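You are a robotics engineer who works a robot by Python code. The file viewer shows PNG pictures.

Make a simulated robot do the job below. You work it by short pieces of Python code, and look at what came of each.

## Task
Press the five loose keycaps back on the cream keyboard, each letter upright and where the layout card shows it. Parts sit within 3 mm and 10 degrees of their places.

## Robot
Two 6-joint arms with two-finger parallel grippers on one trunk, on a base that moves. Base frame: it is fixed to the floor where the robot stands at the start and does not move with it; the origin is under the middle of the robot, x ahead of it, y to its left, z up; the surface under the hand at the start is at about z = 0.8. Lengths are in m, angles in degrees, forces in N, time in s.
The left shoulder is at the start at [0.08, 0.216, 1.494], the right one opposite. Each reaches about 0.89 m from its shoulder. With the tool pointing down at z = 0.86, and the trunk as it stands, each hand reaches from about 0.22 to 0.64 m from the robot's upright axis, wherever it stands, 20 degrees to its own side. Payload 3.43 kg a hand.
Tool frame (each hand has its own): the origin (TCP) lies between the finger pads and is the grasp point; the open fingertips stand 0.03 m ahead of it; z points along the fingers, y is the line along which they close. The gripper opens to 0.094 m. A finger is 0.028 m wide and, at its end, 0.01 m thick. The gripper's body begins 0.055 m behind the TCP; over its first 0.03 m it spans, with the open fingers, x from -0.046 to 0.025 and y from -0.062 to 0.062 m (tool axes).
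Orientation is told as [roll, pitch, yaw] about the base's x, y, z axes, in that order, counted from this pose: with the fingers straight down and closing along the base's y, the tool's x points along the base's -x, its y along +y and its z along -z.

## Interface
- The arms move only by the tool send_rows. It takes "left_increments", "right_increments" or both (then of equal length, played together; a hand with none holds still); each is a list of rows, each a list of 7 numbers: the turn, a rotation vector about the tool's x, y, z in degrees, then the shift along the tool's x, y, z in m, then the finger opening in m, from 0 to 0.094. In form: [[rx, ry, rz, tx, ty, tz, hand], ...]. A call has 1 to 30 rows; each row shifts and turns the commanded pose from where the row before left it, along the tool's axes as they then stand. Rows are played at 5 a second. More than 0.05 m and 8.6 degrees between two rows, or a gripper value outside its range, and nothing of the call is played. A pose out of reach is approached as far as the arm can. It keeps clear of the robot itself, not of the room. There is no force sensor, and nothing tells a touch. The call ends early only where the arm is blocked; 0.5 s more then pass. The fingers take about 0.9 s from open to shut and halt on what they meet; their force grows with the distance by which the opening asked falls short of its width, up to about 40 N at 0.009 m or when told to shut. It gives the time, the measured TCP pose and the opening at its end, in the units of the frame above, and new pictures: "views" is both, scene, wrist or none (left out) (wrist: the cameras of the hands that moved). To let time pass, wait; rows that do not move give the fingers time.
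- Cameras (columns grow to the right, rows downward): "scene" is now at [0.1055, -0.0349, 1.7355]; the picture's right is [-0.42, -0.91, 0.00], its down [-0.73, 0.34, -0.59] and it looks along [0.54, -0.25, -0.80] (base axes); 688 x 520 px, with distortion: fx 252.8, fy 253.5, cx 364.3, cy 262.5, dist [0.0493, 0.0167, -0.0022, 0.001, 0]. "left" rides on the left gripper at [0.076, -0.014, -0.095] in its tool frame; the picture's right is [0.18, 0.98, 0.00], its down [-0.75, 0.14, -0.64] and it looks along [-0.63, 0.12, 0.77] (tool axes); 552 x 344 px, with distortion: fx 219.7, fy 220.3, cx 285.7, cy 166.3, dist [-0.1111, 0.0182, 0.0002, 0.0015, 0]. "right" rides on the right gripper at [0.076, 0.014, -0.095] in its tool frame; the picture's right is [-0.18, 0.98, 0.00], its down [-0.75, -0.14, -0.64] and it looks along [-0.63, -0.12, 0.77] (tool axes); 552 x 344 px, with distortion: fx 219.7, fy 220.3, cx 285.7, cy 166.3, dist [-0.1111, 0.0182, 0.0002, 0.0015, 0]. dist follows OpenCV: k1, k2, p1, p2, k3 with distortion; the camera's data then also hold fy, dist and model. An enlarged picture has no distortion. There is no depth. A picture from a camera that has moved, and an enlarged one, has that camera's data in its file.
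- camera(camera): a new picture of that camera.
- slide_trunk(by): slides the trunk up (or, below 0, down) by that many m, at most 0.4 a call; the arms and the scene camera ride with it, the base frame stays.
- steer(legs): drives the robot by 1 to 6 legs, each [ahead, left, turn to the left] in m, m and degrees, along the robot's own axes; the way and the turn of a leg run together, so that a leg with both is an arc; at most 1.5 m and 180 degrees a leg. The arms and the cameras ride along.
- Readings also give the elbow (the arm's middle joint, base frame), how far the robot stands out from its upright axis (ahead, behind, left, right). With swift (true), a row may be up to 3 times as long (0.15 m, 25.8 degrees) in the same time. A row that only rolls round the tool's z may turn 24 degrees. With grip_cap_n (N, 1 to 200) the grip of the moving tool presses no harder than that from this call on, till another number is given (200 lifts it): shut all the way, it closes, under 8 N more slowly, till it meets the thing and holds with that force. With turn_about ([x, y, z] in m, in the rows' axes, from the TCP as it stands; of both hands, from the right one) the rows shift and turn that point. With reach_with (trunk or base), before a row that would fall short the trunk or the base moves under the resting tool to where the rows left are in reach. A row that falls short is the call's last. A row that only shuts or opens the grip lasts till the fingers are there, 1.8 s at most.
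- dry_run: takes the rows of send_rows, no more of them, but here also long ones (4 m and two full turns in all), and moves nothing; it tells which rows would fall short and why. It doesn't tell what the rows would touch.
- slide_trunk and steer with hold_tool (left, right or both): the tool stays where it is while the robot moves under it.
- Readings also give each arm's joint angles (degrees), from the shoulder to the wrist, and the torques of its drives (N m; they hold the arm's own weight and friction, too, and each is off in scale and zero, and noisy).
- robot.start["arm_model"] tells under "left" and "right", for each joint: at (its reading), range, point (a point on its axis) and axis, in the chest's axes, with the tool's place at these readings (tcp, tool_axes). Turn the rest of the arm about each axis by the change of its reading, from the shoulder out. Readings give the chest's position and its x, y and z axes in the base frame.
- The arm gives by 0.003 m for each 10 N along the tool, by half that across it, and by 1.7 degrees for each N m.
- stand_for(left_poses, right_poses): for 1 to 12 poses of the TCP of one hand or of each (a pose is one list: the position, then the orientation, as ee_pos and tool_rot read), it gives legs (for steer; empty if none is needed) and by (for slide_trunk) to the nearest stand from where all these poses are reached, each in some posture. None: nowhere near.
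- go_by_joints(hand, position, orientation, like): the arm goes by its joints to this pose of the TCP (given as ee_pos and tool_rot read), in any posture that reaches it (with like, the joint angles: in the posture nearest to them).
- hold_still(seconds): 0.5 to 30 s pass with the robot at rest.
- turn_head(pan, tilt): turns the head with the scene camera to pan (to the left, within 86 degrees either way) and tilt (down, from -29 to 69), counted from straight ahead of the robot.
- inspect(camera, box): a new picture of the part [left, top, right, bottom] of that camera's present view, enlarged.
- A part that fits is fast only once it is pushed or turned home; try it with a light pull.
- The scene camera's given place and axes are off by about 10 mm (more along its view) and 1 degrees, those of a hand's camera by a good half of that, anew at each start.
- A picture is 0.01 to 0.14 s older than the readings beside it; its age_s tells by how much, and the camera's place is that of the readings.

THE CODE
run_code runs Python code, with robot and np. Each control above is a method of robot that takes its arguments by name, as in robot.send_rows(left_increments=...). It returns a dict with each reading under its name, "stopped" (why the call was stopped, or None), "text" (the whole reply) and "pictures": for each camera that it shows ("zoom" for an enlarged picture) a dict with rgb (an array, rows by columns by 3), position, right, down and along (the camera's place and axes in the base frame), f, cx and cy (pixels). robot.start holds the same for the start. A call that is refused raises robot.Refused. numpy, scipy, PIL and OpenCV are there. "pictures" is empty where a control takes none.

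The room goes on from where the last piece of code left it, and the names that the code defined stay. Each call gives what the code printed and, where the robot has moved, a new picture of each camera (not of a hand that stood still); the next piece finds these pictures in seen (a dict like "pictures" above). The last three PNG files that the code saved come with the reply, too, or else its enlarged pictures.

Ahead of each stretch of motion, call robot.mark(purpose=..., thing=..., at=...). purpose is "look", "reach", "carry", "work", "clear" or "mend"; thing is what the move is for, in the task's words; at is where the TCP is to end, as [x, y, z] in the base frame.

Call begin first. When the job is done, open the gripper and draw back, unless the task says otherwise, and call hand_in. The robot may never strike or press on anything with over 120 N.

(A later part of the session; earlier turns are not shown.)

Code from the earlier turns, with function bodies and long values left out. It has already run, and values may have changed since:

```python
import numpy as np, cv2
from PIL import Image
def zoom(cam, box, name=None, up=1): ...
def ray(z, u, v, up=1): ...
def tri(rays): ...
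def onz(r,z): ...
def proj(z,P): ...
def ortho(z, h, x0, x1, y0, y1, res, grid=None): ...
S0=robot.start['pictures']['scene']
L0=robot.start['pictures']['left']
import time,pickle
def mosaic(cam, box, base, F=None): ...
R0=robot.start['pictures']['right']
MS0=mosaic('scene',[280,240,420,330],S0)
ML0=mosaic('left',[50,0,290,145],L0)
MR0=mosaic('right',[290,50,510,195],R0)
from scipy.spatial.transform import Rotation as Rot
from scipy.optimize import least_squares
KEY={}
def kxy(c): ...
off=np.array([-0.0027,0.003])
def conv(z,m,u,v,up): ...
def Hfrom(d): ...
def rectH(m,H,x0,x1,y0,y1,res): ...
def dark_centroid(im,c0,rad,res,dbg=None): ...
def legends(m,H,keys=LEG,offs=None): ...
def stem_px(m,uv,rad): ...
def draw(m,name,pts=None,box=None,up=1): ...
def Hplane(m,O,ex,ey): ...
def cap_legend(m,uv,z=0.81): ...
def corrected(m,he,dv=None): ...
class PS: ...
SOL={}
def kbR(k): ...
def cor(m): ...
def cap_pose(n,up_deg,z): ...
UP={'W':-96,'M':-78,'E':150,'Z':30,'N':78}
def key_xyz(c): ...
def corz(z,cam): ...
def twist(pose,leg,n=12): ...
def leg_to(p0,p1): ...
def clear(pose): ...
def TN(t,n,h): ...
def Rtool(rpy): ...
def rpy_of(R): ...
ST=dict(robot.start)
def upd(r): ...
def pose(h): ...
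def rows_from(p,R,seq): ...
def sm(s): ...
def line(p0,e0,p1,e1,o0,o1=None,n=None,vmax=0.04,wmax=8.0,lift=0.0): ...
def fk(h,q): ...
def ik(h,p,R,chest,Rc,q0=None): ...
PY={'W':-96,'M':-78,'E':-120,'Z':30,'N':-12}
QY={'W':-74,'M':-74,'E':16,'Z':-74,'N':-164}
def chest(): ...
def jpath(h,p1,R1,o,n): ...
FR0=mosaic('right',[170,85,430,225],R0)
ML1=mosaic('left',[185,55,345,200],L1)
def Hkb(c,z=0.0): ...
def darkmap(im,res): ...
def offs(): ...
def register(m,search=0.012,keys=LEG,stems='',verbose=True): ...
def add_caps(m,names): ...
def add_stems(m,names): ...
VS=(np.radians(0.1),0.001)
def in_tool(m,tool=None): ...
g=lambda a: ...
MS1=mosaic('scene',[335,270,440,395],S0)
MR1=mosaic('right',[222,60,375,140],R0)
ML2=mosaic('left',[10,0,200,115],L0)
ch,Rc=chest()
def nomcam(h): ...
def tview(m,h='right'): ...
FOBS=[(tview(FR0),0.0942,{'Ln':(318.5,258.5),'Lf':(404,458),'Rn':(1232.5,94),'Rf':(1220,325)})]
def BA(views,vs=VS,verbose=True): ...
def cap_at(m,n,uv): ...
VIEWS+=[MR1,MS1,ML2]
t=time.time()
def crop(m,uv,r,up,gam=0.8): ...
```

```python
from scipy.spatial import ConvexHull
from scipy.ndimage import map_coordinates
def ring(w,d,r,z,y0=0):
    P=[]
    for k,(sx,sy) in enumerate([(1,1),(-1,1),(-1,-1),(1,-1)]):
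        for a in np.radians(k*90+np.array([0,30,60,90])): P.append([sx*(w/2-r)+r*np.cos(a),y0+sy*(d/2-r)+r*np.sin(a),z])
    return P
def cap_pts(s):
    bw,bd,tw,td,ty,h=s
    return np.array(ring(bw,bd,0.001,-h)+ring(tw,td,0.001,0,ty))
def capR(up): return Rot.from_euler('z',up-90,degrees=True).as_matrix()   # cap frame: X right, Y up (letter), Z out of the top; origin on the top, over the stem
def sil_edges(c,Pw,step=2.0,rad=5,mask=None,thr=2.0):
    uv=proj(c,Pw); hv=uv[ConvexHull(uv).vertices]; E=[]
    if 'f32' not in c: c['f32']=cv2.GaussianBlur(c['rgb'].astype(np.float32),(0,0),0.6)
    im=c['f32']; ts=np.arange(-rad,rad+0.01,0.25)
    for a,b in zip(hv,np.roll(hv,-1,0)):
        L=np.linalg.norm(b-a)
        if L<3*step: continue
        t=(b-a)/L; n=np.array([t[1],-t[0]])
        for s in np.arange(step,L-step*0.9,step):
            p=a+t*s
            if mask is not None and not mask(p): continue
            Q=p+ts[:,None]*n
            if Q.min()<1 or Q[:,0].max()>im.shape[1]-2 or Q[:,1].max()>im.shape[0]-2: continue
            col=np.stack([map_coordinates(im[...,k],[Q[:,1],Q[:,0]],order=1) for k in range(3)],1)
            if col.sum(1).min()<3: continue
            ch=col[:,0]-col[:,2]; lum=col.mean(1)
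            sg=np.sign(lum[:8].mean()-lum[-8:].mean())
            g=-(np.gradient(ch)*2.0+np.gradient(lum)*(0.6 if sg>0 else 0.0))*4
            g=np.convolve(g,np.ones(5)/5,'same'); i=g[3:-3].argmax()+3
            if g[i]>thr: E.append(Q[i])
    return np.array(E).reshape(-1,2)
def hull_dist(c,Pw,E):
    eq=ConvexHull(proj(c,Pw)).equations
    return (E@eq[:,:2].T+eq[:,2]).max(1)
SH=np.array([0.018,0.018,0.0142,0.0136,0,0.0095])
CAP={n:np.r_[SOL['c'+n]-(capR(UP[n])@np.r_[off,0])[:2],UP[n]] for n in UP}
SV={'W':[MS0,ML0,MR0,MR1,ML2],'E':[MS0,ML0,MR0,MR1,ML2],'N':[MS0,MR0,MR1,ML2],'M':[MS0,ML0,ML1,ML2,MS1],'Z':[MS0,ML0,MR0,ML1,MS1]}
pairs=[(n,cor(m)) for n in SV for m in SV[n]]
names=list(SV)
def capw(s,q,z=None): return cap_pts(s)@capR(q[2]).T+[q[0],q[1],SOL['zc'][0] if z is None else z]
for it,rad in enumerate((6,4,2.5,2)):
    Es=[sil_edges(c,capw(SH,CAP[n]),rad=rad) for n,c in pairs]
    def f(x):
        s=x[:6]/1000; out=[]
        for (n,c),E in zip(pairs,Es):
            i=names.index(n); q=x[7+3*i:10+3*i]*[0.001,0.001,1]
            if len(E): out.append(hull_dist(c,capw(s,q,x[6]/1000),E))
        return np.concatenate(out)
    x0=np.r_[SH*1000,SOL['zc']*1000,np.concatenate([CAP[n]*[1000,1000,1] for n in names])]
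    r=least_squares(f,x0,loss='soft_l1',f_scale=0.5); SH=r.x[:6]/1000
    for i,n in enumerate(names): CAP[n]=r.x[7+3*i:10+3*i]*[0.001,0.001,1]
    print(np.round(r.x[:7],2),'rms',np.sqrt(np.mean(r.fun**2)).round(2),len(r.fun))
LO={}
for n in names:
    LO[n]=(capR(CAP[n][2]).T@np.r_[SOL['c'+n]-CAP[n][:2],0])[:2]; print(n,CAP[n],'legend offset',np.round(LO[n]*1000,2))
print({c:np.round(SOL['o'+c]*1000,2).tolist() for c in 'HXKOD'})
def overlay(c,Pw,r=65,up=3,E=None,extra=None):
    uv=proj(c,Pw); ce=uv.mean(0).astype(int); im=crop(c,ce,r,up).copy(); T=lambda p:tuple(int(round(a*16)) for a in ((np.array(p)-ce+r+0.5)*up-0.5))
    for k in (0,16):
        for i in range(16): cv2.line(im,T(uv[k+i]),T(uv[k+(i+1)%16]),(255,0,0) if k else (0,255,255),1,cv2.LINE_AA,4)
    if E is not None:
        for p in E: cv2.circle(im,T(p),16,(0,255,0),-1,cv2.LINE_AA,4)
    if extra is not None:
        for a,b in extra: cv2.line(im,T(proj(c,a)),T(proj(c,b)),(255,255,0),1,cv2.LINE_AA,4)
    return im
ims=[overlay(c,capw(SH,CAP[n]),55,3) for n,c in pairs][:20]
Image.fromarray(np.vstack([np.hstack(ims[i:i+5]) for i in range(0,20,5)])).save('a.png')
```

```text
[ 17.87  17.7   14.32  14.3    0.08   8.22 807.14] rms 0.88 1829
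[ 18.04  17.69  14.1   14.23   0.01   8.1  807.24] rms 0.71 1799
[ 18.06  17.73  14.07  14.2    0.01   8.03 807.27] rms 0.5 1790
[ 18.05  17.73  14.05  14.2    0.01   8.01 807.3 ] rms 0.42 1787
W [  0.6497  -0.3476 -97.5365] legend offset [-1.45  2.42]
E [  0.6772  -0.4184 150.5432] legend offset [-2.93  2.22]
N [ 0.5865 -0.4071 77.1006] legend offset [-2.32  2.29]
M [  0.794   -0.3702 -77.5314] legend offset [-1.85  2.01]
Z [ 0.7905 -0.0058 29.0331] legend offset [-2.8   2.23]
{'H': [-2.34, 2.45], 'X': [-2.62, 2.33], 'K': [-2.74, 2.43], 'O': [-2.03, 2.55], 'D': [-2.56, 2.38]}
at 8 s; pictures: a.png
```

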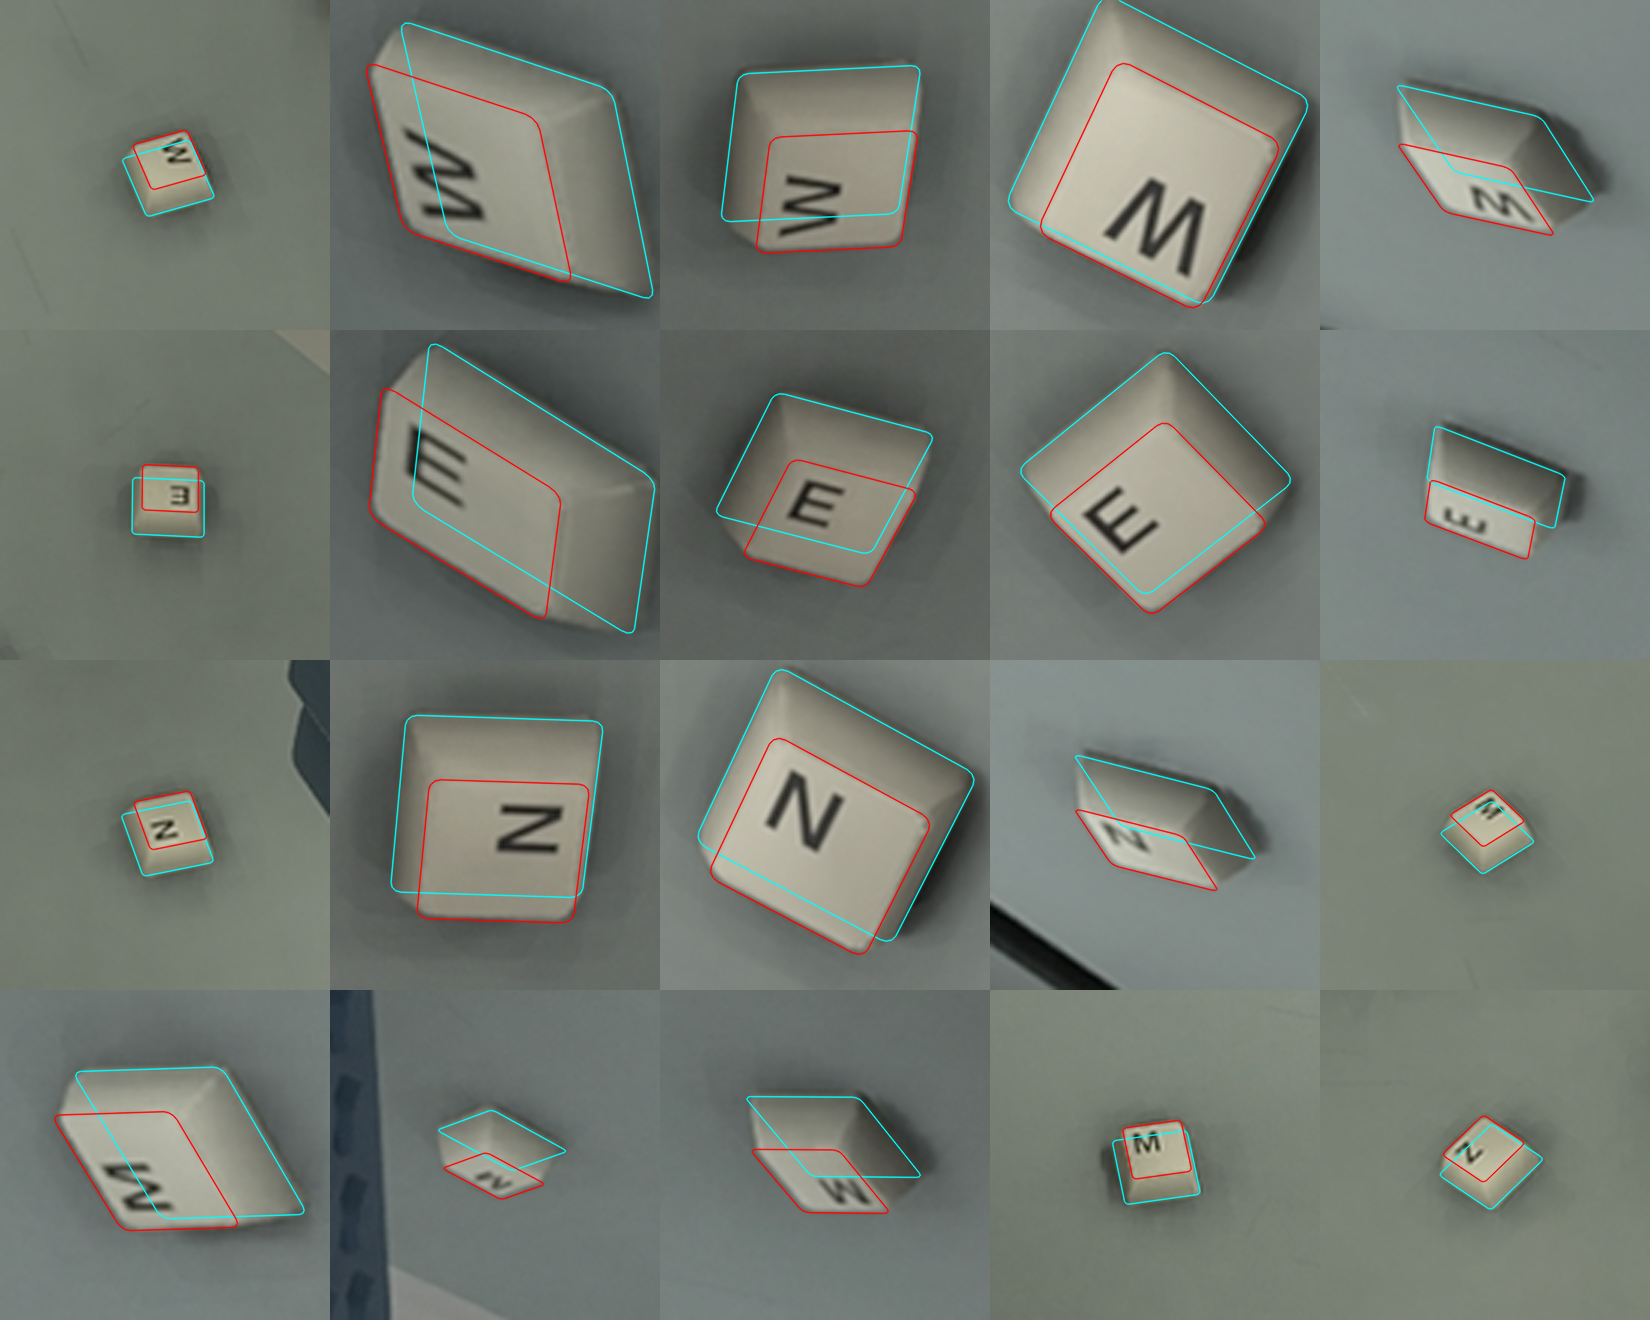

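```python
ZC=SOL['zc'][0]
hov=np.r_[CAP['W'][:2],ZC+0.030+0.015]
robot.mark(purpose='reach',thing='keycap W',at=[float(a) for a in hov])
r=upd(robot.slide_trunk(by=-0.08)); print(r['text'])
MR2=mosaic('right',[175,40,380,160],R0); MR2['tool']=pose('right')
ML3=mosaic('left',[0,20,200,125],L0); ML3['tool']=pose('left')
Image.fromarray(MR2['rgb']).save('a.png');Image.fromarray(ML3['rgb']).save('b.png')
p,R=pose('right')
seq=line(p,ST['right_tool_rot'],hov,[0,0,CAP['W'][2]],0.094,0.030,n=8)
rows=rows_from(p,R,seq); print(np.round(rows,3)); print(robot.dry_run(right_increments=rows)['text'])
```

```text
clock: 9.4
left_ee_pos: [1.0574, 0.027, 1.0422]
left_tool_rot: [0.2, -30.0, -92.6]
left_opening: 0.0943
left_joint angles: [-11.4, -14.9, 0.0, 142.5, 10.2, -98.9, -16.5]
left_joint torques: [-0.1, 2.51, -0.35, 7.08, 0.2, 0.54, -0.02]
left_elbow: [0.9791, 0.3913, 1.0543]
right_ee_pos: [0.6427, -0.3224, 0.9455]
right_tool_rot: [0.0, 0.1, -60.5]
right_opening: 0.0942
right_joint angles: [26.5, 16.0, 0.0, 93.9, 0.0, -109.9, -26.5]
right_joint torques: [-0.06, 15.67, 0.19, 6.06, 0.0, 0.04, -0.14]
right_elbow: [0.6283, -0.0131, 1.0767]
trunk travel left (down, up): [-0.746, 0.094]
robot x, y, heading: [0.7679, 0.3014, -60.8]
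stands out: [0.531, 0.392, 0.372, 0.477]
chest position: [0.7675, 0.2997, 1.4143]
chest axes: [[0.4913, -0.871, -0.0004], [0.871, 0.4913, -0.0001], [0.0002, -0.0003, 1.0]]
head pan, tilt: [-24.9, 53.5]
[[-0.005 -0.008  3.11  -0.002 -0.001  0.008  0.086]
 [-0.007 -0.012  4.413 -0.003 -0.001  0.011  0.074]
 [-0.007 -0.014  5.281 -0.004 -0.     0.013  0.061]
 [-0.006 -0.015  5.715 -0.004 -0.     0.014  0.046]
 [-0.004 -0.015  5.715 -0.004  0.     0.014  0.031]
 [-0.003 -0.014  5.281 -0.004  0.001  0.013  0.03 ]
 [-0.001 -0.012  4.413 -0.003  0.001  0.011  0.03 ]
 [-0.    -0.008  3.11  -0.002  0.001  0.008  0.03 ]]
every row is in reach
at 9 s; pictures: scene, right, left, a.png, b.png
```

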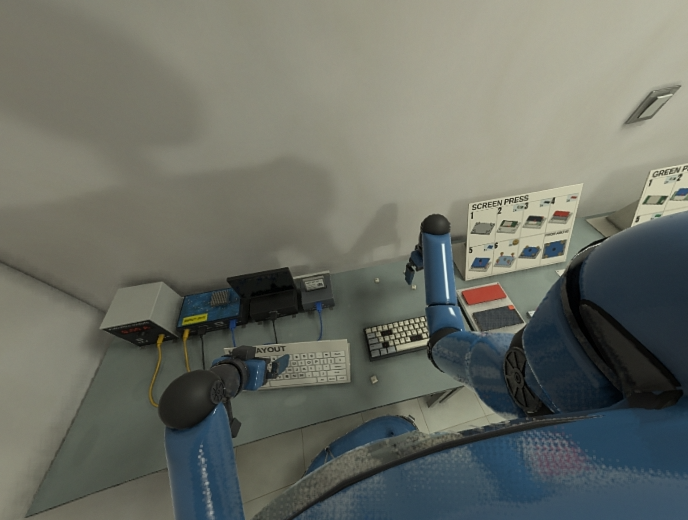

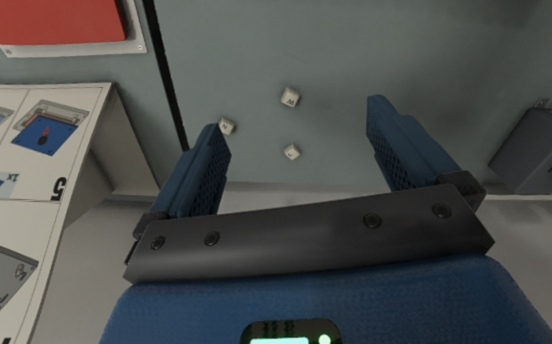

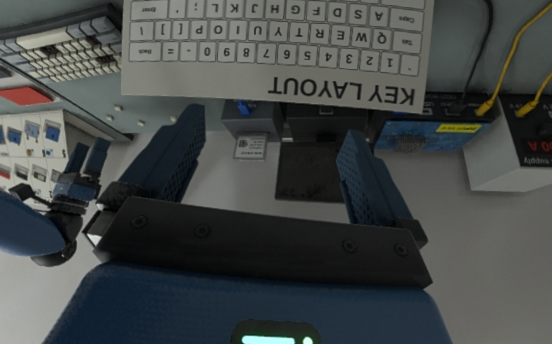

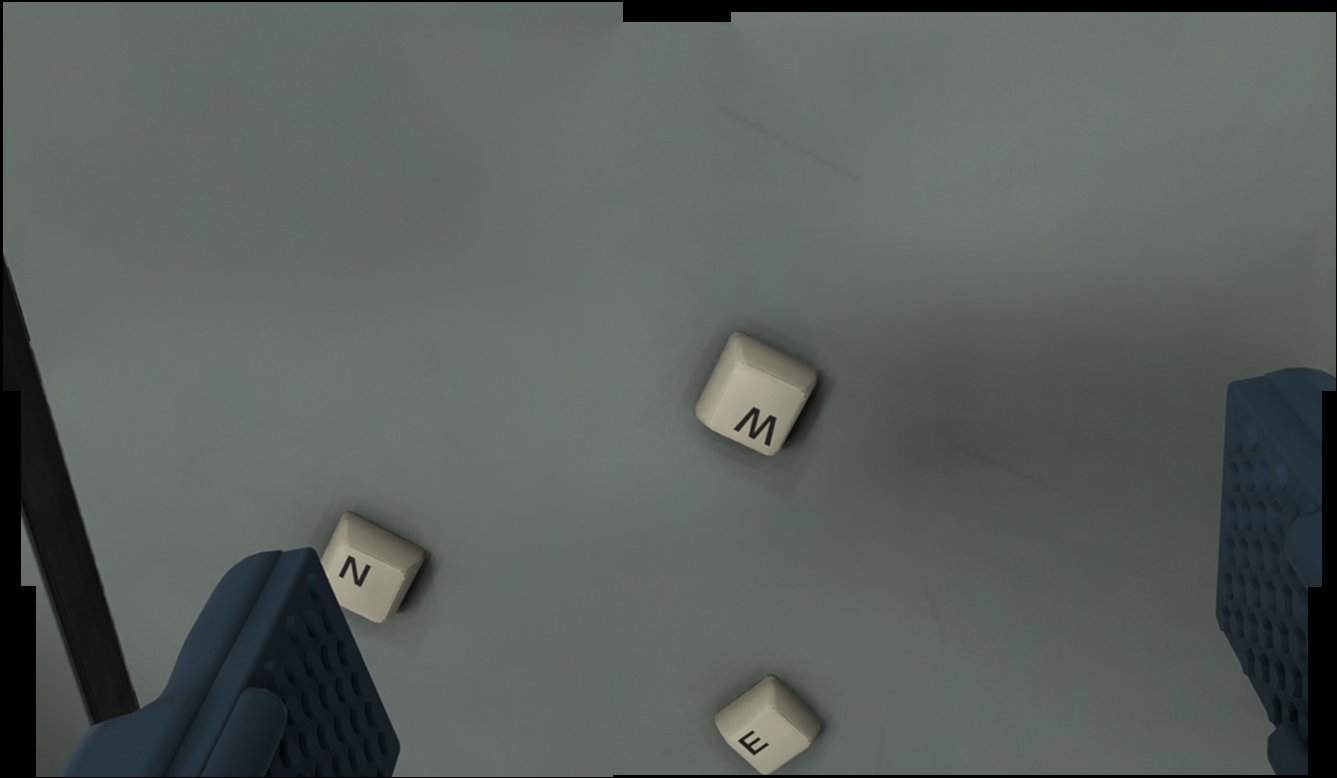

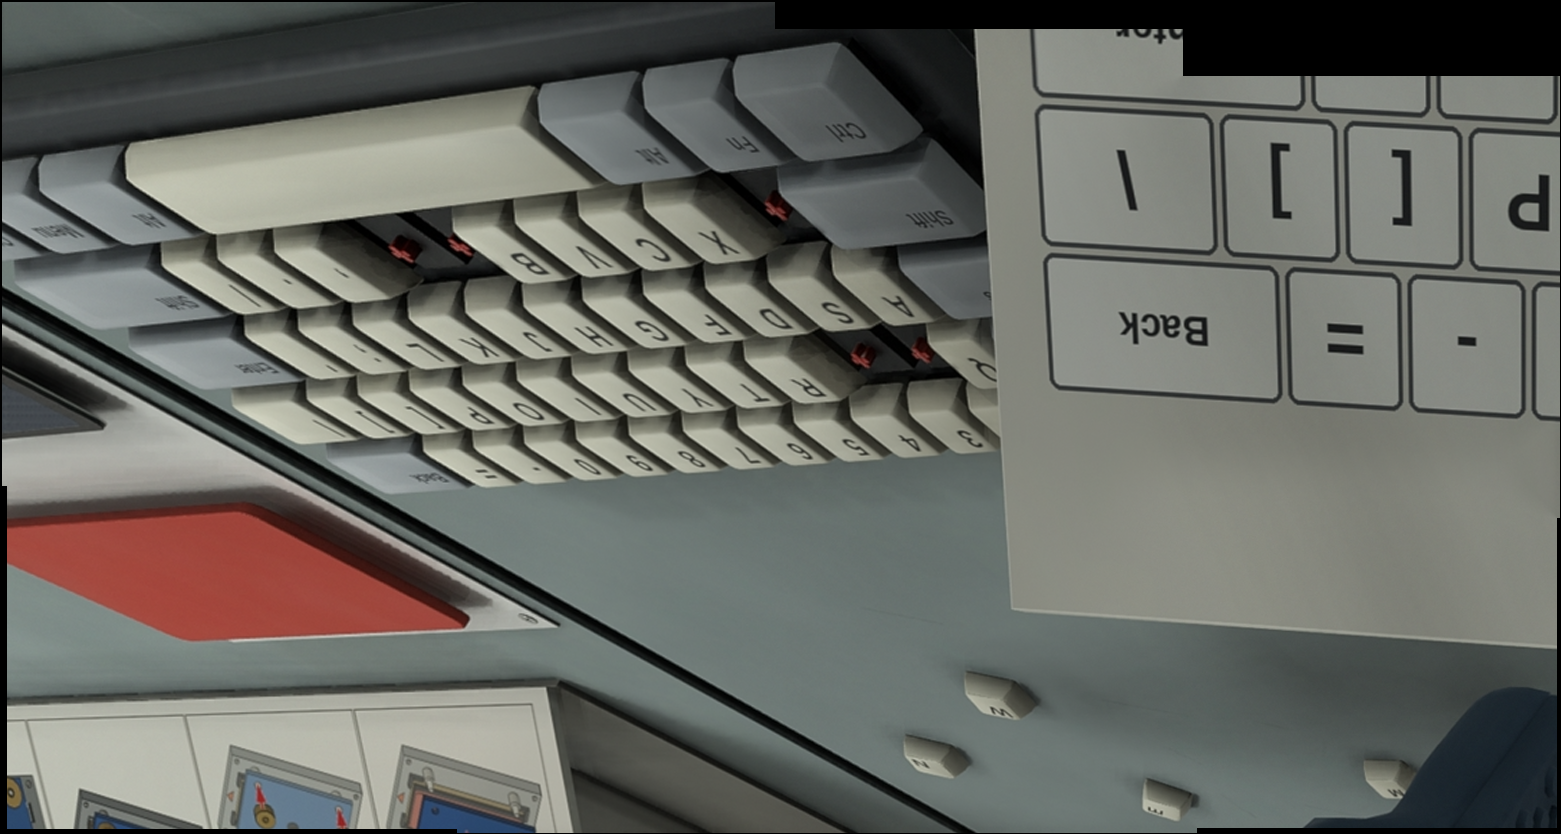

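```python
def Rcam(c): return np.column_stack([c['right'],c['down'],c['along']])
def camtool(h='right'): return corrected(nomcam(h),SOL['he_'+h])
def tool_of(c,h='right'):
    t=camtool(h); R=Rcam(c)@Rcam(t).T; return c['position']-R@t['position'],R
def wpt(n):
    Rk=kbR(SOL['kb'])
    if len(n)==1: return SOL['kb'][:3]+Rk@np.r_[kxy(n)*SOL['scale']+SOL['o'+n],0]
    if n[0]=='s': return SOL['kb'][:3]+Rk@np.r_[kxy(n[1])*SOL['scale'],-SOL['hs']]
    return np.r_[SOL[n],SOL['zc']]
def locate(m,vs=VS,verbose=True):
    ks=list(m['obs']); P=np.array([wpt(k) for k in ks]); uv=np.array([m['obs'][k] for k in ks]); sg=np.array([vs[0]]*3+[vs[1]]*3)
    s=np.hypot(0.25,0.00008*m['f']/np.linalg.norm(P-m['position'],axis=1))[:,None]
    f=lambda d:np.r_[((proj(corrected(m,SOL['he_'+m['cam']],d*sg),P)-uv)/s).ravel(),d]
    r=least_squares(f,np.zeros(6),loss='soft_l1',f_scale=2); m['dv']=r.x*sg
    if verbose: print(m['cam'],'dv',np.round(m['dv']*np.array([57.3]*3+[1000]*3),2),'rms',np.sqrt(np.mean((r.fun[:-6].reshape(-1,2)*s)**2)).round(2),'n',len(ks))
    return cor(m)
MR2['obs']={}; add_caps(MR2,'WNE'); c=locate(MR2); p,R=tool_of(c); print(p,rpy_of(R))
register(ML3); locate(ML3); add_caps(ML3,'W'); add_stems(ML3,'EM')
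VIEWS+=[MR2,ML3]
seq=line(p,rpy_of(R),hov,[0,0,CAP['W'][2]],0.094,0.030,n=8)
rows=rows_from(p,R,seq)
r=upd(robot.send_rows(right_increments=rows,views='wrist')); print(r['text']); print(hov)
MR3=mosaic('right',[170,50,400,210],R0); MR3['tool']=pose('right'); MR3['open']=ST['right_opening']
Image.fromarray(MR3['rgb']).save('a.png')
ML4=mosaic('left',[85,75,160,135],L0)
Image.fromarray(ML4['rgb']).resize((ML4['rgb'].shape[1]*2,ML4['rgb'].shape[0]*2),Image.BICUBIC).save('b.png')
```

```text
cap W [ 0.6 -7.2]; cap N [-0.2 -6.3]; cap E [ 1.2 -5.1]; right dv [-0.03  0.01 -0.04  0.41 -1.17  0.06] rms 0.17 n 3
[ 0.6408 -0.3232  0.944 ] [  0.0234  -0.0464 -60.5399]
left shift [-1.5 -0.3] found 34567890=RTYUIOP[]ADFGHJKLXCVB/
left dv [-0.04  0.06  0.   -0.42  0.19 -0.1 ] rms 0.14 n 31
cap W [-1.8 -0.5]; stem E [0.5 0.4]; stem M [-0.4  0. ]; clock: 11.7
left_ee_pos: [1.0576, 0.0279, 1.0403]
left_tool_rot: [0.2, -30.0, -92.6]
left_opening: 0.0943
left_joint angles: [-11.3, -15.1, 0.0, 142.4, 10.2, -98.8, -16.6]
left_joint torques: [0.13, 3.15, -0.34, 7.54, 0.2, 0.41, -0.01]
left_elbow: [0.9791, 0.3913, 1.0543]
right_ee_pos: [0.6514, -0.3476, 0.8521]
right_tool_rot: [-0.1, 0.0, -97.6]
right_opening: 0.0294
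right_joint angles: [25.5, 19.0, 0.0, 72.8, -0.1, -91.8, 11.5]
right_joint torques: [-0.07, 17.09, 0.12, 6.69, 0.05, 0.05, -0.12]
right_elbow: [0.631, -0.0298, 1.084]
right joints allow a turn about the tool's z of: [160.0, -180.0]
trunk travel left (down, up): [-0.746, 0.094]
robot x, y, heading: [0.7679, 0.3015, -60.8]
stands out: [0.557, 0.392, 0.372, 0.472]
chest position: [0.7672, 0.2999, 1.4143]
chest axes: [[0.4912, -0.871, -0.0001], [0.871, 0.4912, 0.0], [0.0001, -0.0001, 1.0]]
head pan, tilt: [-24.9, 53.5]
[ 0.6497 -0.3476  0.8528]
at 12 s; pictures: scene, right, a.png, b.png
```

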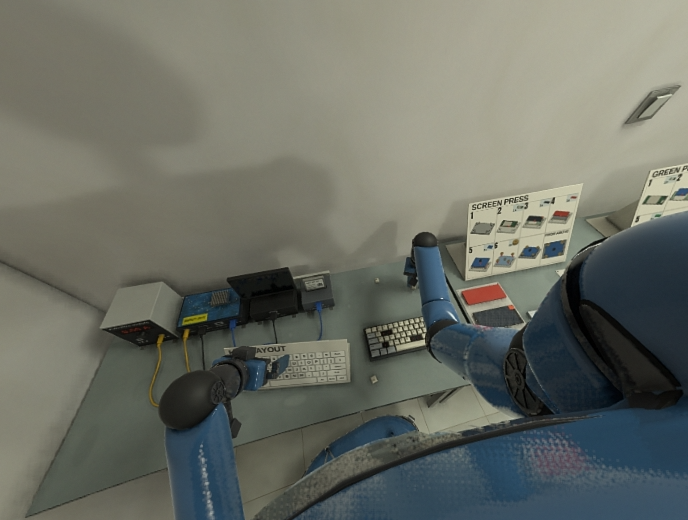

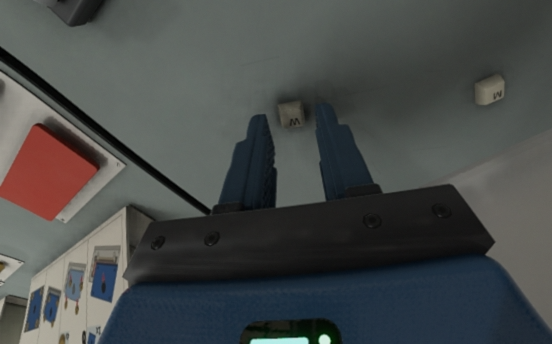

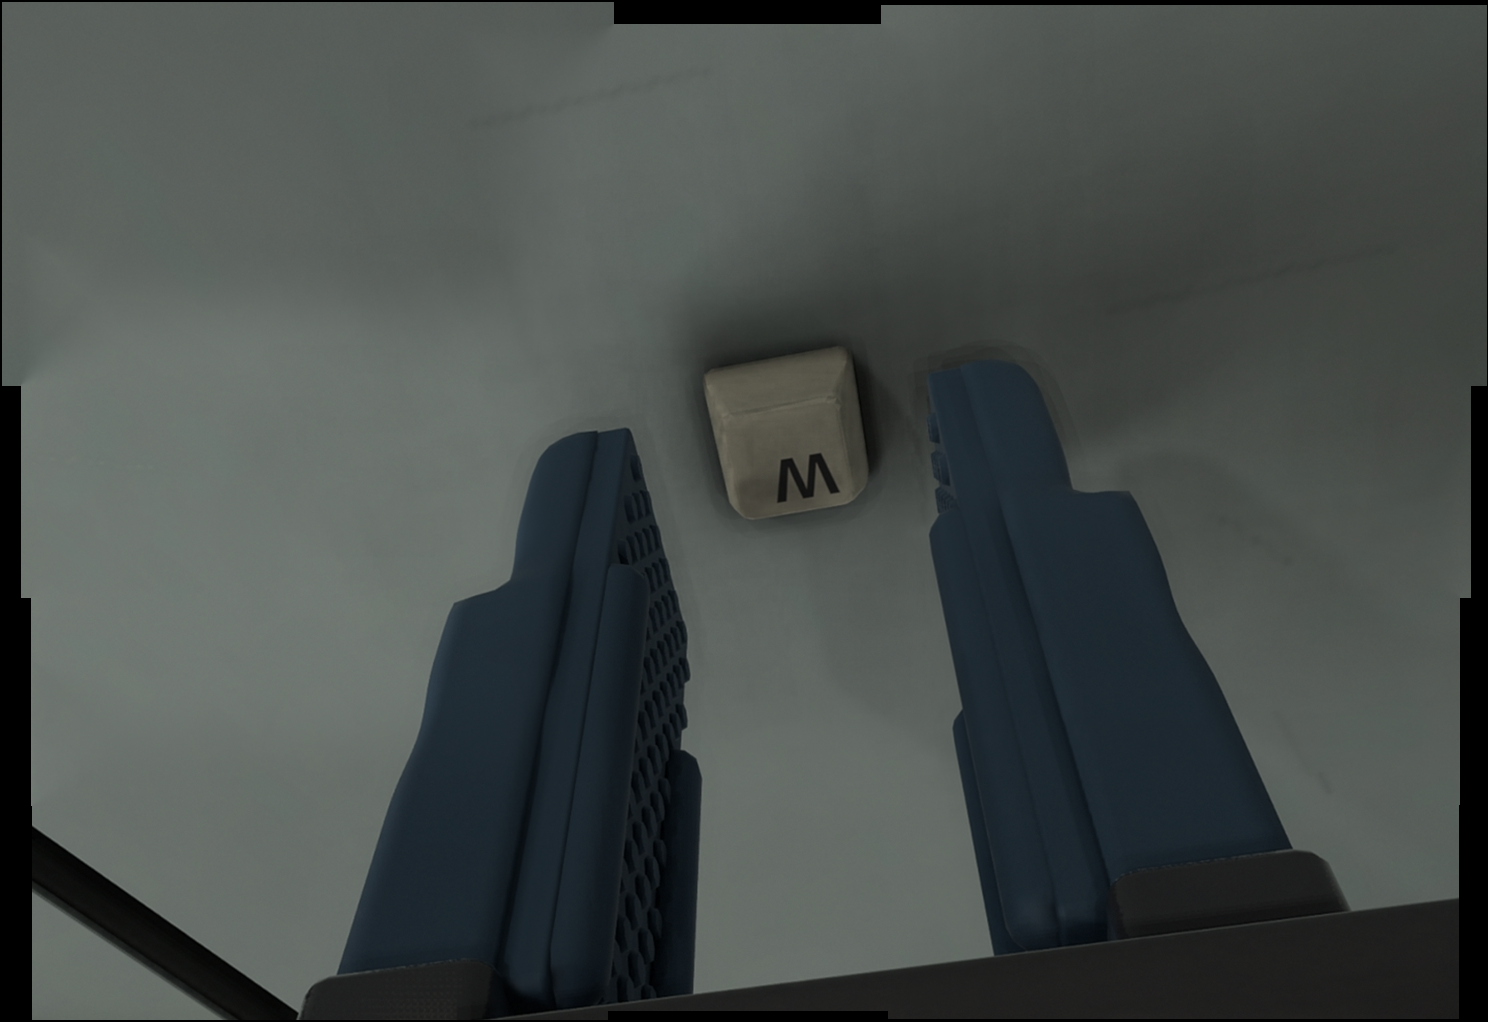

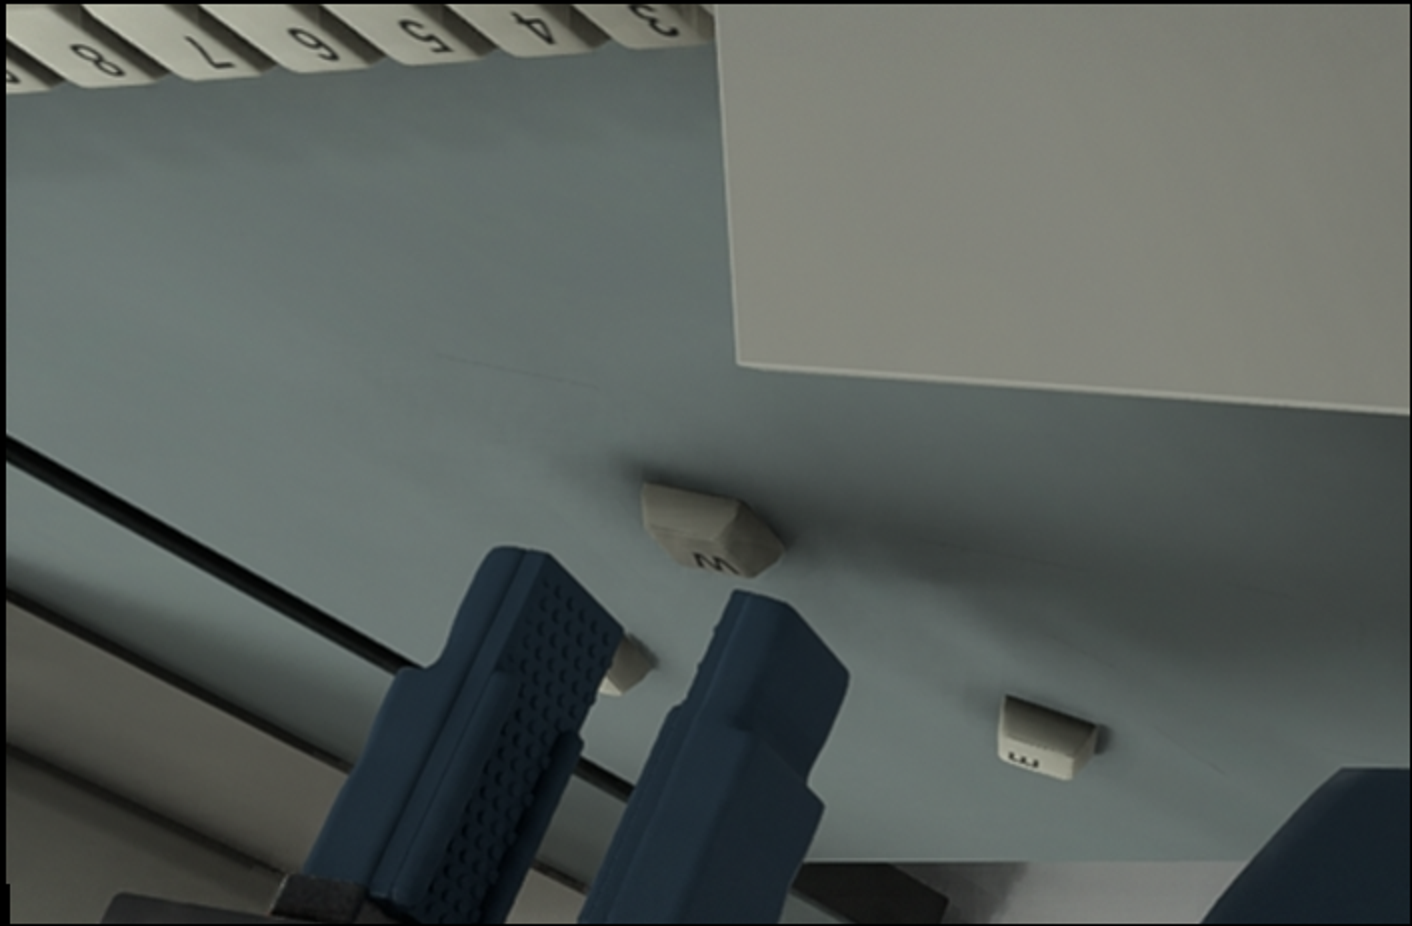

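```python
def repose(m,ref):
    o=dict(m); o.update({k:ref[k] for k in('position','right','down','along')}); o.pop('f32',None)
    if 'dv' in ref: o['dv']=ref['dv'].copy()
    return o
def to_px(src,dst,uv): return (np.array(uv,float)-[src['cx'],src['cy']])/src['f']*dst['f']+[dst['cx'],dst['cy']]
zM=mosaic('right',[470,70,510,110],R0); zM=repose(zM,MR3)
MR3['obs']={}; cap_at(MR3,'W',(807,476))
q=cap_legend(cor(zM),proj(cor(zM),wpt('cM')),ZC); print(q); 
if q is not None: MR3['obs']['cM']=to_px(zM,MR3,q)
c=locate(MR3); p,R=tool_of(c); print(p,rpy_of(R))
ML4=repose(ML4,ML3)
def grid_crop(m,uv,r=15,up=12,gam=0.55,marks=()):
    u,v=int(round(uv[0])),int(round(uv[1])); im=crop(m,(u,v),r,up,gam).copy()
    for p in marks:
        q=((np.array(p)-[u,v]+r+0.5)*up-0.5); cv2.drawMarker(im,(int(round(q[0])),int(round(q[1]))),(255,0,0),cv2.MARKER_CROSS,14,1)
    cv2.putText(im,'%d,%d'%(u-r,v-r),(2,14),0,0.5,(255,255,0),1); return im
def corner(k,op): 
    w,dy,zt=SOL['fin']; return np.array([w if k[1]=='n' else -w,(op/2+dy)*(-1 if k[0]=='L' else 1),zt])
cl=cor(ML4); ims=[]
for k in ('Ln','Rn'):
    uv=proj(corrected(tview(MR3),SOL['he_right']),corner(k,0.0294)); print(k,uv); ims.append(grid_crop(MR3,uv,marks=[uv]))
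for k in ('Ln','Lf','Rn'):
    uv=proj(cl,p+R@corner(k,0.0294)); print(k,uv); ims.append(grid_crop(ML4,uv,marks=[uv]))
ims2=[]
for k in ('Ln','Rn','Lf','Rf'):
    uv=proj(corrected(tview(FR0),SOL['he_right']),corner(k,0.0942)); print(k,uv); ims2.append(grid_crop(FR0,uv,marks=[uv]))
uv=proj(cl,wpt('cW')); ims2.append(grid_crop(ML4,uv,marks=[uv])); print(cap_legend(cl,uv,ZC)-uv)
Image.fromarray(np.vstack([np.hstack(ims),np.hstack(ims2)])).save('a.png')
Image.fromarray(np.hstack([overlay(c,capw(SH,CAP['W']),110,3),overlay(cl,capw(SH,CAP['W']),55,6)])).save('b.png')
```

```text
[414.7258 277.3079]
right dv [-0.    0.12  0.26 -1.01 -0.1   0.78] rms 0.27 n 2
[ 0.6503 -0.3469  0.8519] [ -0.1067   0.0308 -97.3148]
Ln [634.8567 427.368 ]
Rn [922.8996 375.5669]
Ln [271.2045 275.3421]
Lf [309.3929 313.3702]
Rn [359.7035 292.3685]
Ln [317.9237 258.5881]
Rn [1232.4387   94.1233]
Lf [404.7635 456.2503]
Rf [1219.9809  326.1822]
Traceback (most recent call last):
  File "code32", line 28, in <module>
    uv=proj(cl,wpt('cW')); ims2.append(grid_crop(ML4,uv,marks=[uv])); print(cap_legend(cl,uv,ZC)-uv)
                                                                            ~~~~~~~~~~~~~~~~~~~~^~~
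TypeError: unsupported operand type(s) for -: 'NoneType' and 'float'
at 12 s; pictures: 123_zoom.png
```

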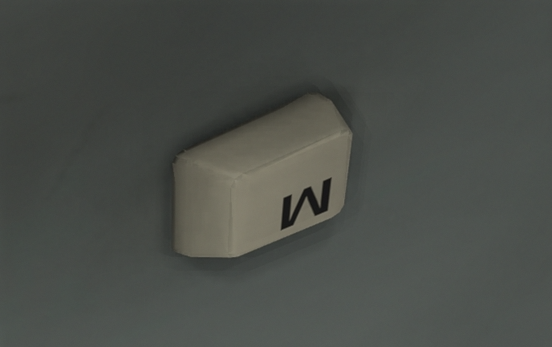

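```python
Image.fromarray(np.vstack([np.hstack(ims),np.hstack(ims2)])).save('a.png')
Image.fromarray(np.hstack([overlay(c,capw(SH,CAP['W']),110,3),overlay(cl,capw(SH,CAP['W']),55,6)])).save('b.png')
```

```text
at 12 s; pictures: a.png, b.png
```

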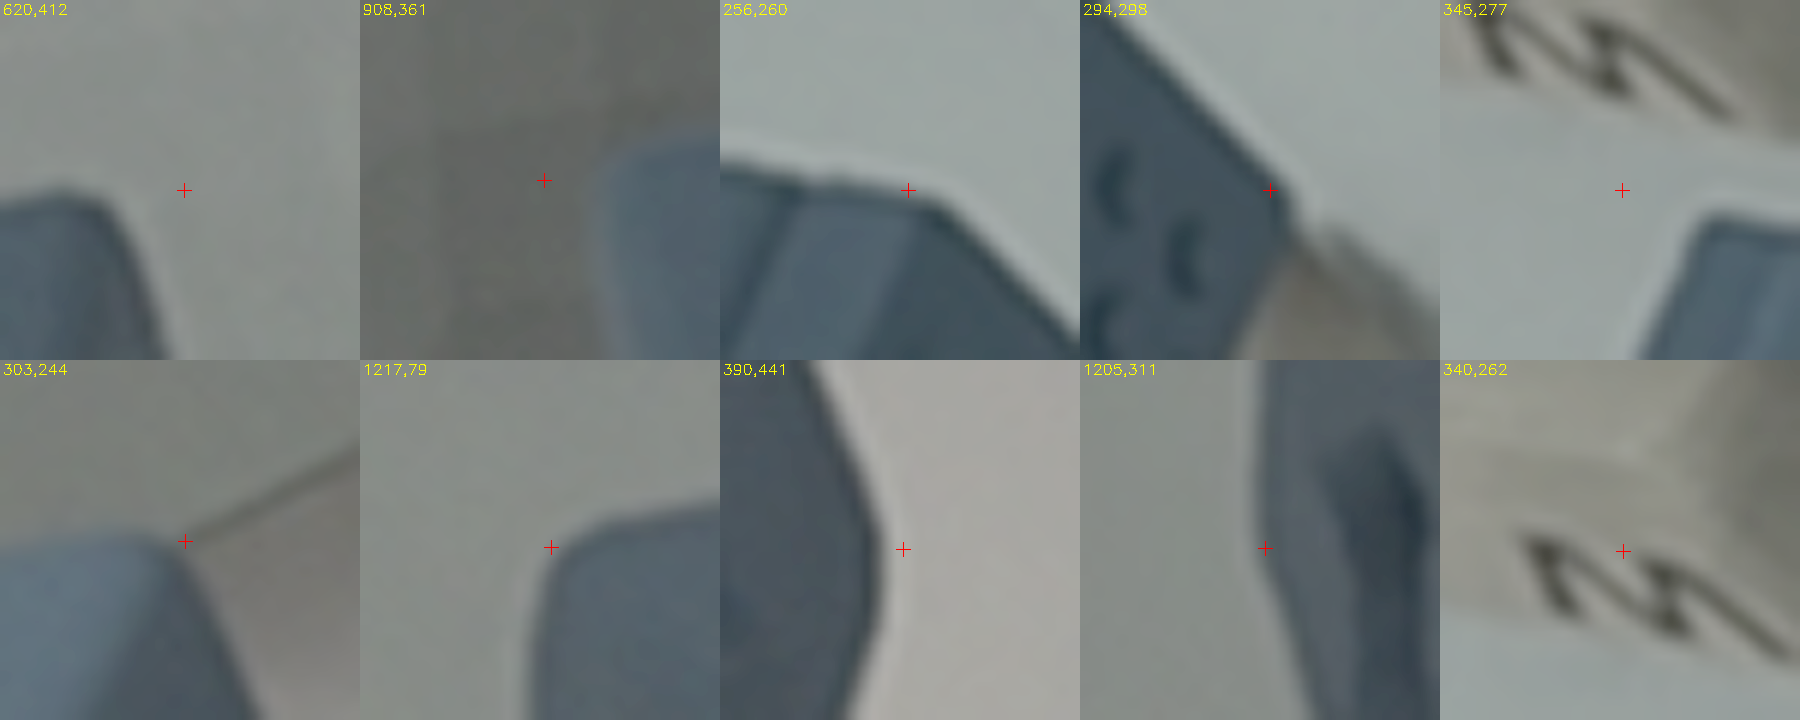

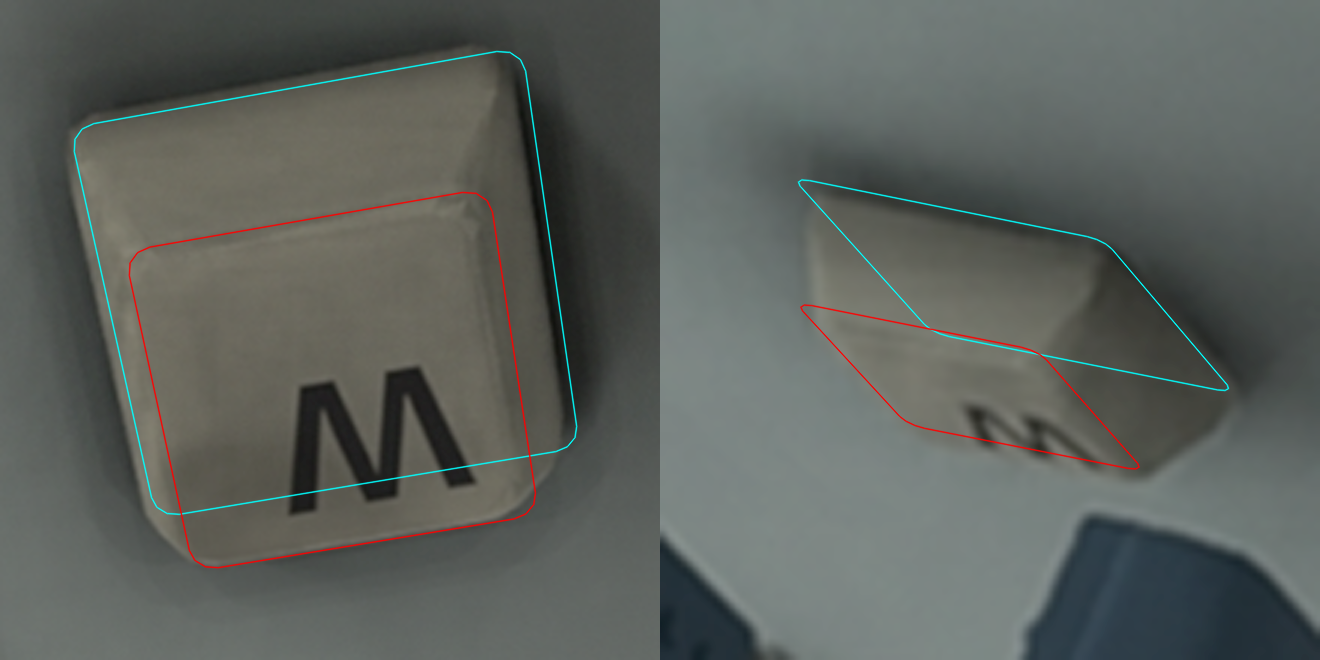

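```python
ML5=mosaic('left',[15,30,160,135],L0)
def dark_centroid(im,c0,rad,res,dbg=None):
    g=cv2.cvtColor(im,cv2.COLOR_RGB2GRAY).astype(np.float32)
    g=cv2.GaussianBlur(g,(0,0),0.7)
    k=int(0.0022/res)|1
    bg=cv2.morphologyEx(g,cv2.MORPH_CLOSE,cv2.getStructuringElement(cv2.MORPH_ELLIPSE,(k,k)))
    d=1-g/np.maximum(bg,1)
    mask=((d>0.28)&(bg>40)).astype(np.uint8)
    n,lab,st,ce=cv2.connectedComponentsWithStats(mask)
    sel=np.zeros_like(mask); ok=False
    for i in range(1,n):
        x,y,w,h,a=st[i]
        if a*res*res<0.6e-6: continue
        if np.hypot(*(ce[i]-c0))*res<rad:
            if x==0 or y==0 or x+w>=im.shape[1] or y+h>=im.shape[0] or max(w,h)*res>0.0085: return None
            sel|=(lab==i).astype(np.uint8); ok=True
    if not ok: return None
    sel=cv2.dilate(sel,np.ones((5,5),np.uint8))
    w=np.clip(d-0.08,0,None)*sel
    ring=(cv2.dilate(sel,np.ones((9,9),np.uint8))-sel)>0
    px=im[ring].astype(float)
    if np.mean(px[:,2]>px[:,0]+6)>0.03: return None
    yy,xx=np.mgrid[:im.shape[0],:im.shape[1]]
    return np.array([(w*xx).sum(),(w*yy).sum()])/w.sum()
register(ML5); locate(ML5); add_caps(ML5,'WE'); add_stems(ML5,'EM'); print()
FOBS=[(tview(FR0),0.094,{'Ln':(316.8,257.5),'Lf':(403.5,456.8),'Rn':(1232.2,92.5),'Rf':(1219.2,325.5)}),
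      (tview(MR3),0.030,{'Ln':(628.5,427.2),'Rn':(926.5,373.7)})]
XOBS=[(ML5,MR3,1,{k:to_px(ML4,ML5,v) for k,v in {'Ln':(273.4,275.9),'Lf':(311.8,314.2),'Rn':(366.4,294.0)}.items()})]
def BA(views,vs=VS,verbose=True,nfev=15):
    ps=PS(); g=lambda n,d: SOL.get(n,d); vid={id(m):i for i,m in enumerate(views)}
    for c,(a,b) in {'scene':(1,0.008),'left':(0.4,0.005),'right':(0.4,0.005)}.items():
        ps.add('he_'+c,g('he_'+c,np.zeros(6)),[np.radians(a)]*3+[b]*3,0)
    kb0=np.array([0.67,-0.15,0.83,0,0,np.radians(196)])
    ps.add('kb',g('kb',kb0),[1,1,1,0.0005,0.0005,1],kb0)
    ps.add('scale',g('scale',1.0),0.0002,1.0); ps.add('hs',g('hs',0.005),0.01)
    ps.add('zc',g('zc',0.81),0.1)
    ps.add('fin',g('fin',[0.0135,0.0,0.030]),[0.001,0.001,0.0005],[0.0135,0,0.030])
    ps.add('dop',np.zeros(len(FOBS)),0.0003,0)
    names=set(k for m in views for k in m['obs'])
    for n in sorted(names):
        if len(n)==1: ps.add('o'+n,g('o'+n,off),0.0007,off)
        elif n[0]=='c': ps.add(n,SOL[n],1)
    for i,m in enumerate(views): ps.add('v%d'%i,m.get('dv',np.zeros(6)),[m.get('vs',vs)[0]]*3+[m.get('vs',vs)[1]]*3,0)
    mean=np.array(ps.m);sig=np.array(ps.s); KX={c:kxy(c) for c in KEY}
    def pt(x,n,Rk):
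        G=lambda n:x[ps.i[n]]
        if len(n)==1: a=KX[n]*G('scale')+G('o'+n); q=(a[0],a[1],0)
        elif n[0]=='s': a=KX[n[1]]*G('scale'); q=(a[0],a[1],-G('hs')[0])
        else: a=G(n); return np.array([a[0],a[1],G('zc')[0]])
        return G('kb')[:3]+Rk@q
    def res(x,split=False):
        Rk=kbR(x[ps.i['kb']]); P={n:pt(x,n,Rk) for n in names}; out=[]; cs=[]
        for i,m in enumerate(views):
            c=corrected(m,x[ps.i['he_'+m['cam']]],x[ps.i['v%d'%i]]); cs.append(c)
            ks=list(m['obs']); Pk=np.array([P[k] for k in ks]); e=proj(c,Pk)-np.array([m['obs'][k] for k in ks])
            dist=np.linalg.norm(Pk-c['position'],axis=1)
            s=np.hypot(0.25,0.00006*m['f']/dist)*np.array([2.0 if k[0]=='s' and len(k)>1 else 1 for k in ks])
            out.append(e if split else (e/s[:,None]).ravel())
        w,dy,zt=x[ps.i['fin']]; dop=x[ps.i['dop']]
        cn=lambda k,j:np.array([w if k[1]=='n' else -w,((FOBS[j][1]+dop[j])/2+dy)*(-1 if k[0]=='L' else 1),zt])
        for j,(m,op,o) in enumerate(FOBS):
            c=corrected(m,x[ps.i['he_right']])
            for k,uv in o.items(): out.append((proj(c,cn(k,j))-uv)/1.0)
        t=corrected(nomcam('right'),x[ps.i['he_right']])
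        for ml,mr,j,o in XOBS:
            c=cs[vid[id(mr)]]; R=Rcam(c)@Rcam(t).T; p=c['position']-R@t['position']
            for k,uv in o.items(): out.append((proj(cs[vid[id(ml)]],p+R@cn(k,j))-uv)/1.0)
        if split: return out
        return np.concatenate(out+[(x-mean)/sig])
    r=least_squares(res,np.array(ps.x),loss='soft_l1',f_scale=2.0,x_scale=np.minimum(sig,0.01),max_nfev=nfev)
    cov=np.linalg.inv(r.jac.T@r.jac); sd=np.sqrt(np.diag(cov))
    for n,s in ps.i.items():
        if n[0]=='v': views[int(n[1:])]['dv']=r.x[s].copy()
        else: SOL[n]=r.x[s].copy()
    if verbose:
        sp=res(r.x,True)
        for n,s in ps.i.items():
            if n[0]=='o': continue
            v=r.x[s].copy();e=sd[s].copy()
            if n[:2]=='he' or n[0]=='v': f=np.array([57.296]*3+[1000]*3)
            elif n=='kb': f=np.array([1000]*3+[57.296]*3)
            else: f=1000
            if n[0]=='v': print(n,views[int(n[1:])]['cam'],np.round(v*f,2),'rms px %.2f n %d'%(np.sqrt((sp[int(n[1:])]**2).mean()),len(views[int(n[1:])]['obs'])))
            else: print(n,np.round(v*f,2),'+-',np.round(e*f,2))
        print('finger residuals',np.round(sp[len(views):],1).tolist())
    return r
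VIEWS+=[MR3,ML5]
t=time.time(); r=BA(VIEWS); print(time.time()-t)
p,R=tool_of(cor(MR3)); print(p,rpy_of(R),'tips above cap top mm',1000*(p[2]-SOL['fin'][2]-SOL['zc'][0]))
```

```text
left shift [ 0.9 -1.5] found 34567890=RTYUIOP[]ADFGHJKLXCVB/
left dv [-0.1   0.03  0.08  1.42  0.1  -0.56] rms 0.15 n 31
cap W [-2. -1.]; cap E [-1.8 -1.6]; stem E [0.5 0.3]; stem M [1.2 0.7]; 
he_scene [ 1.09 -0.11  1.12 -6.87  3.73  5.69] +- [0.09 0.1  0.1  1.51 1.38 1.33]
he_left [-0.16  0.14  0.02  6.46  1.62 -6.68] +- [0.05 0.08 0.06 0.84 0.9  0.91]
he_right [-0.04 -0.05  0.26 -4.96  4.4   0.38] +- [0.1  0.09 0.05 0.24 0.41 0.64]
kb [ 676.05 -149.7   830.28   -0.02    0.01  196.07] +- [0.53 0.51 0.81 0.02 0.02 0.09]
scale [999.98] +- [0.2]
hs [5.31] +- [0.06]
zc [809.63] +- [0.81]
fin [13.64  0.84 29.92] +- [0.08 0.18 0.49]
dop [ 0.37 -0.32] +- [0.3  0.29]
cE [ 673.41 -418.74] +- [0.52 0.52]
cM [ 795.78 -370.99] +- [0.53 0.54]
cN [ 584.46 -403.21] +- [0.51 0.52]
cW [ 650.47 -349.16] +- [0.49 0.5 ]
cZ [791.15  -1.65] +- [0.64 0.58]
v0 scene [ 0.05 -0.07  0.03 -0.16 -0.67 -0.17] rms px 0.26 n 45
v1 left [ 0.04  0.17 -0.08  0.65 -0.01 -1.01] rms px 0.18 n 38
v2 right [ 0.01 -0.02 -0.06 -0.29  0.32 -0.11] rms px 0.20 n 17
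v3 left [-0.   -0.02 -0.05  0.36  2.04  0.33] rms px 0.26 n 31
v4 right [-0.02 -0.02  0.01  0.84 -0.85 -0.17] rms px 0.08 n 3
v5 scene [ 0.02  0.07 -0.04  0.78  0.18  0.07] rms px 0.12 n 36
v6 left [-0.01  0.06  0.04 -1.45  0.    0.08] rms px 0.21 n 39
v7 right [-0.02  0.02 -0.07  0.47 -1.22 -0.02] rms px 0.18 n 3
v8 left [-0.01  0.04 -0.   -0.9   0.27  0.33] rms px 0.14 n 34
v9 right [ 0.01  0.06  0.24 -1.76 -0.25  0.76] rms px 0.44 n 2
v10 left [-0.11 -0.02  0.08  0.92  0.55 -0.14] rms px 0.20 n 35
finger residuals [[-0.0, 0.2], [0.6, -0.6], [-0.3, 0.4], [0.3, 0.5], [0.5, 0.0], [0.8, -0.2], [-2.0, -0.8], [-1.7, -0.5], [-2.5, -1.1]]
5.537953853607178
[ 0.6497 -0.347   0.8519] [ -0.0487   0.0478 -97.34  ] tips above cap top mm 12.353829564273443
at 12 s; pictures: 125_zoom.png, 126_zoom.png, 127_zoom.png
```

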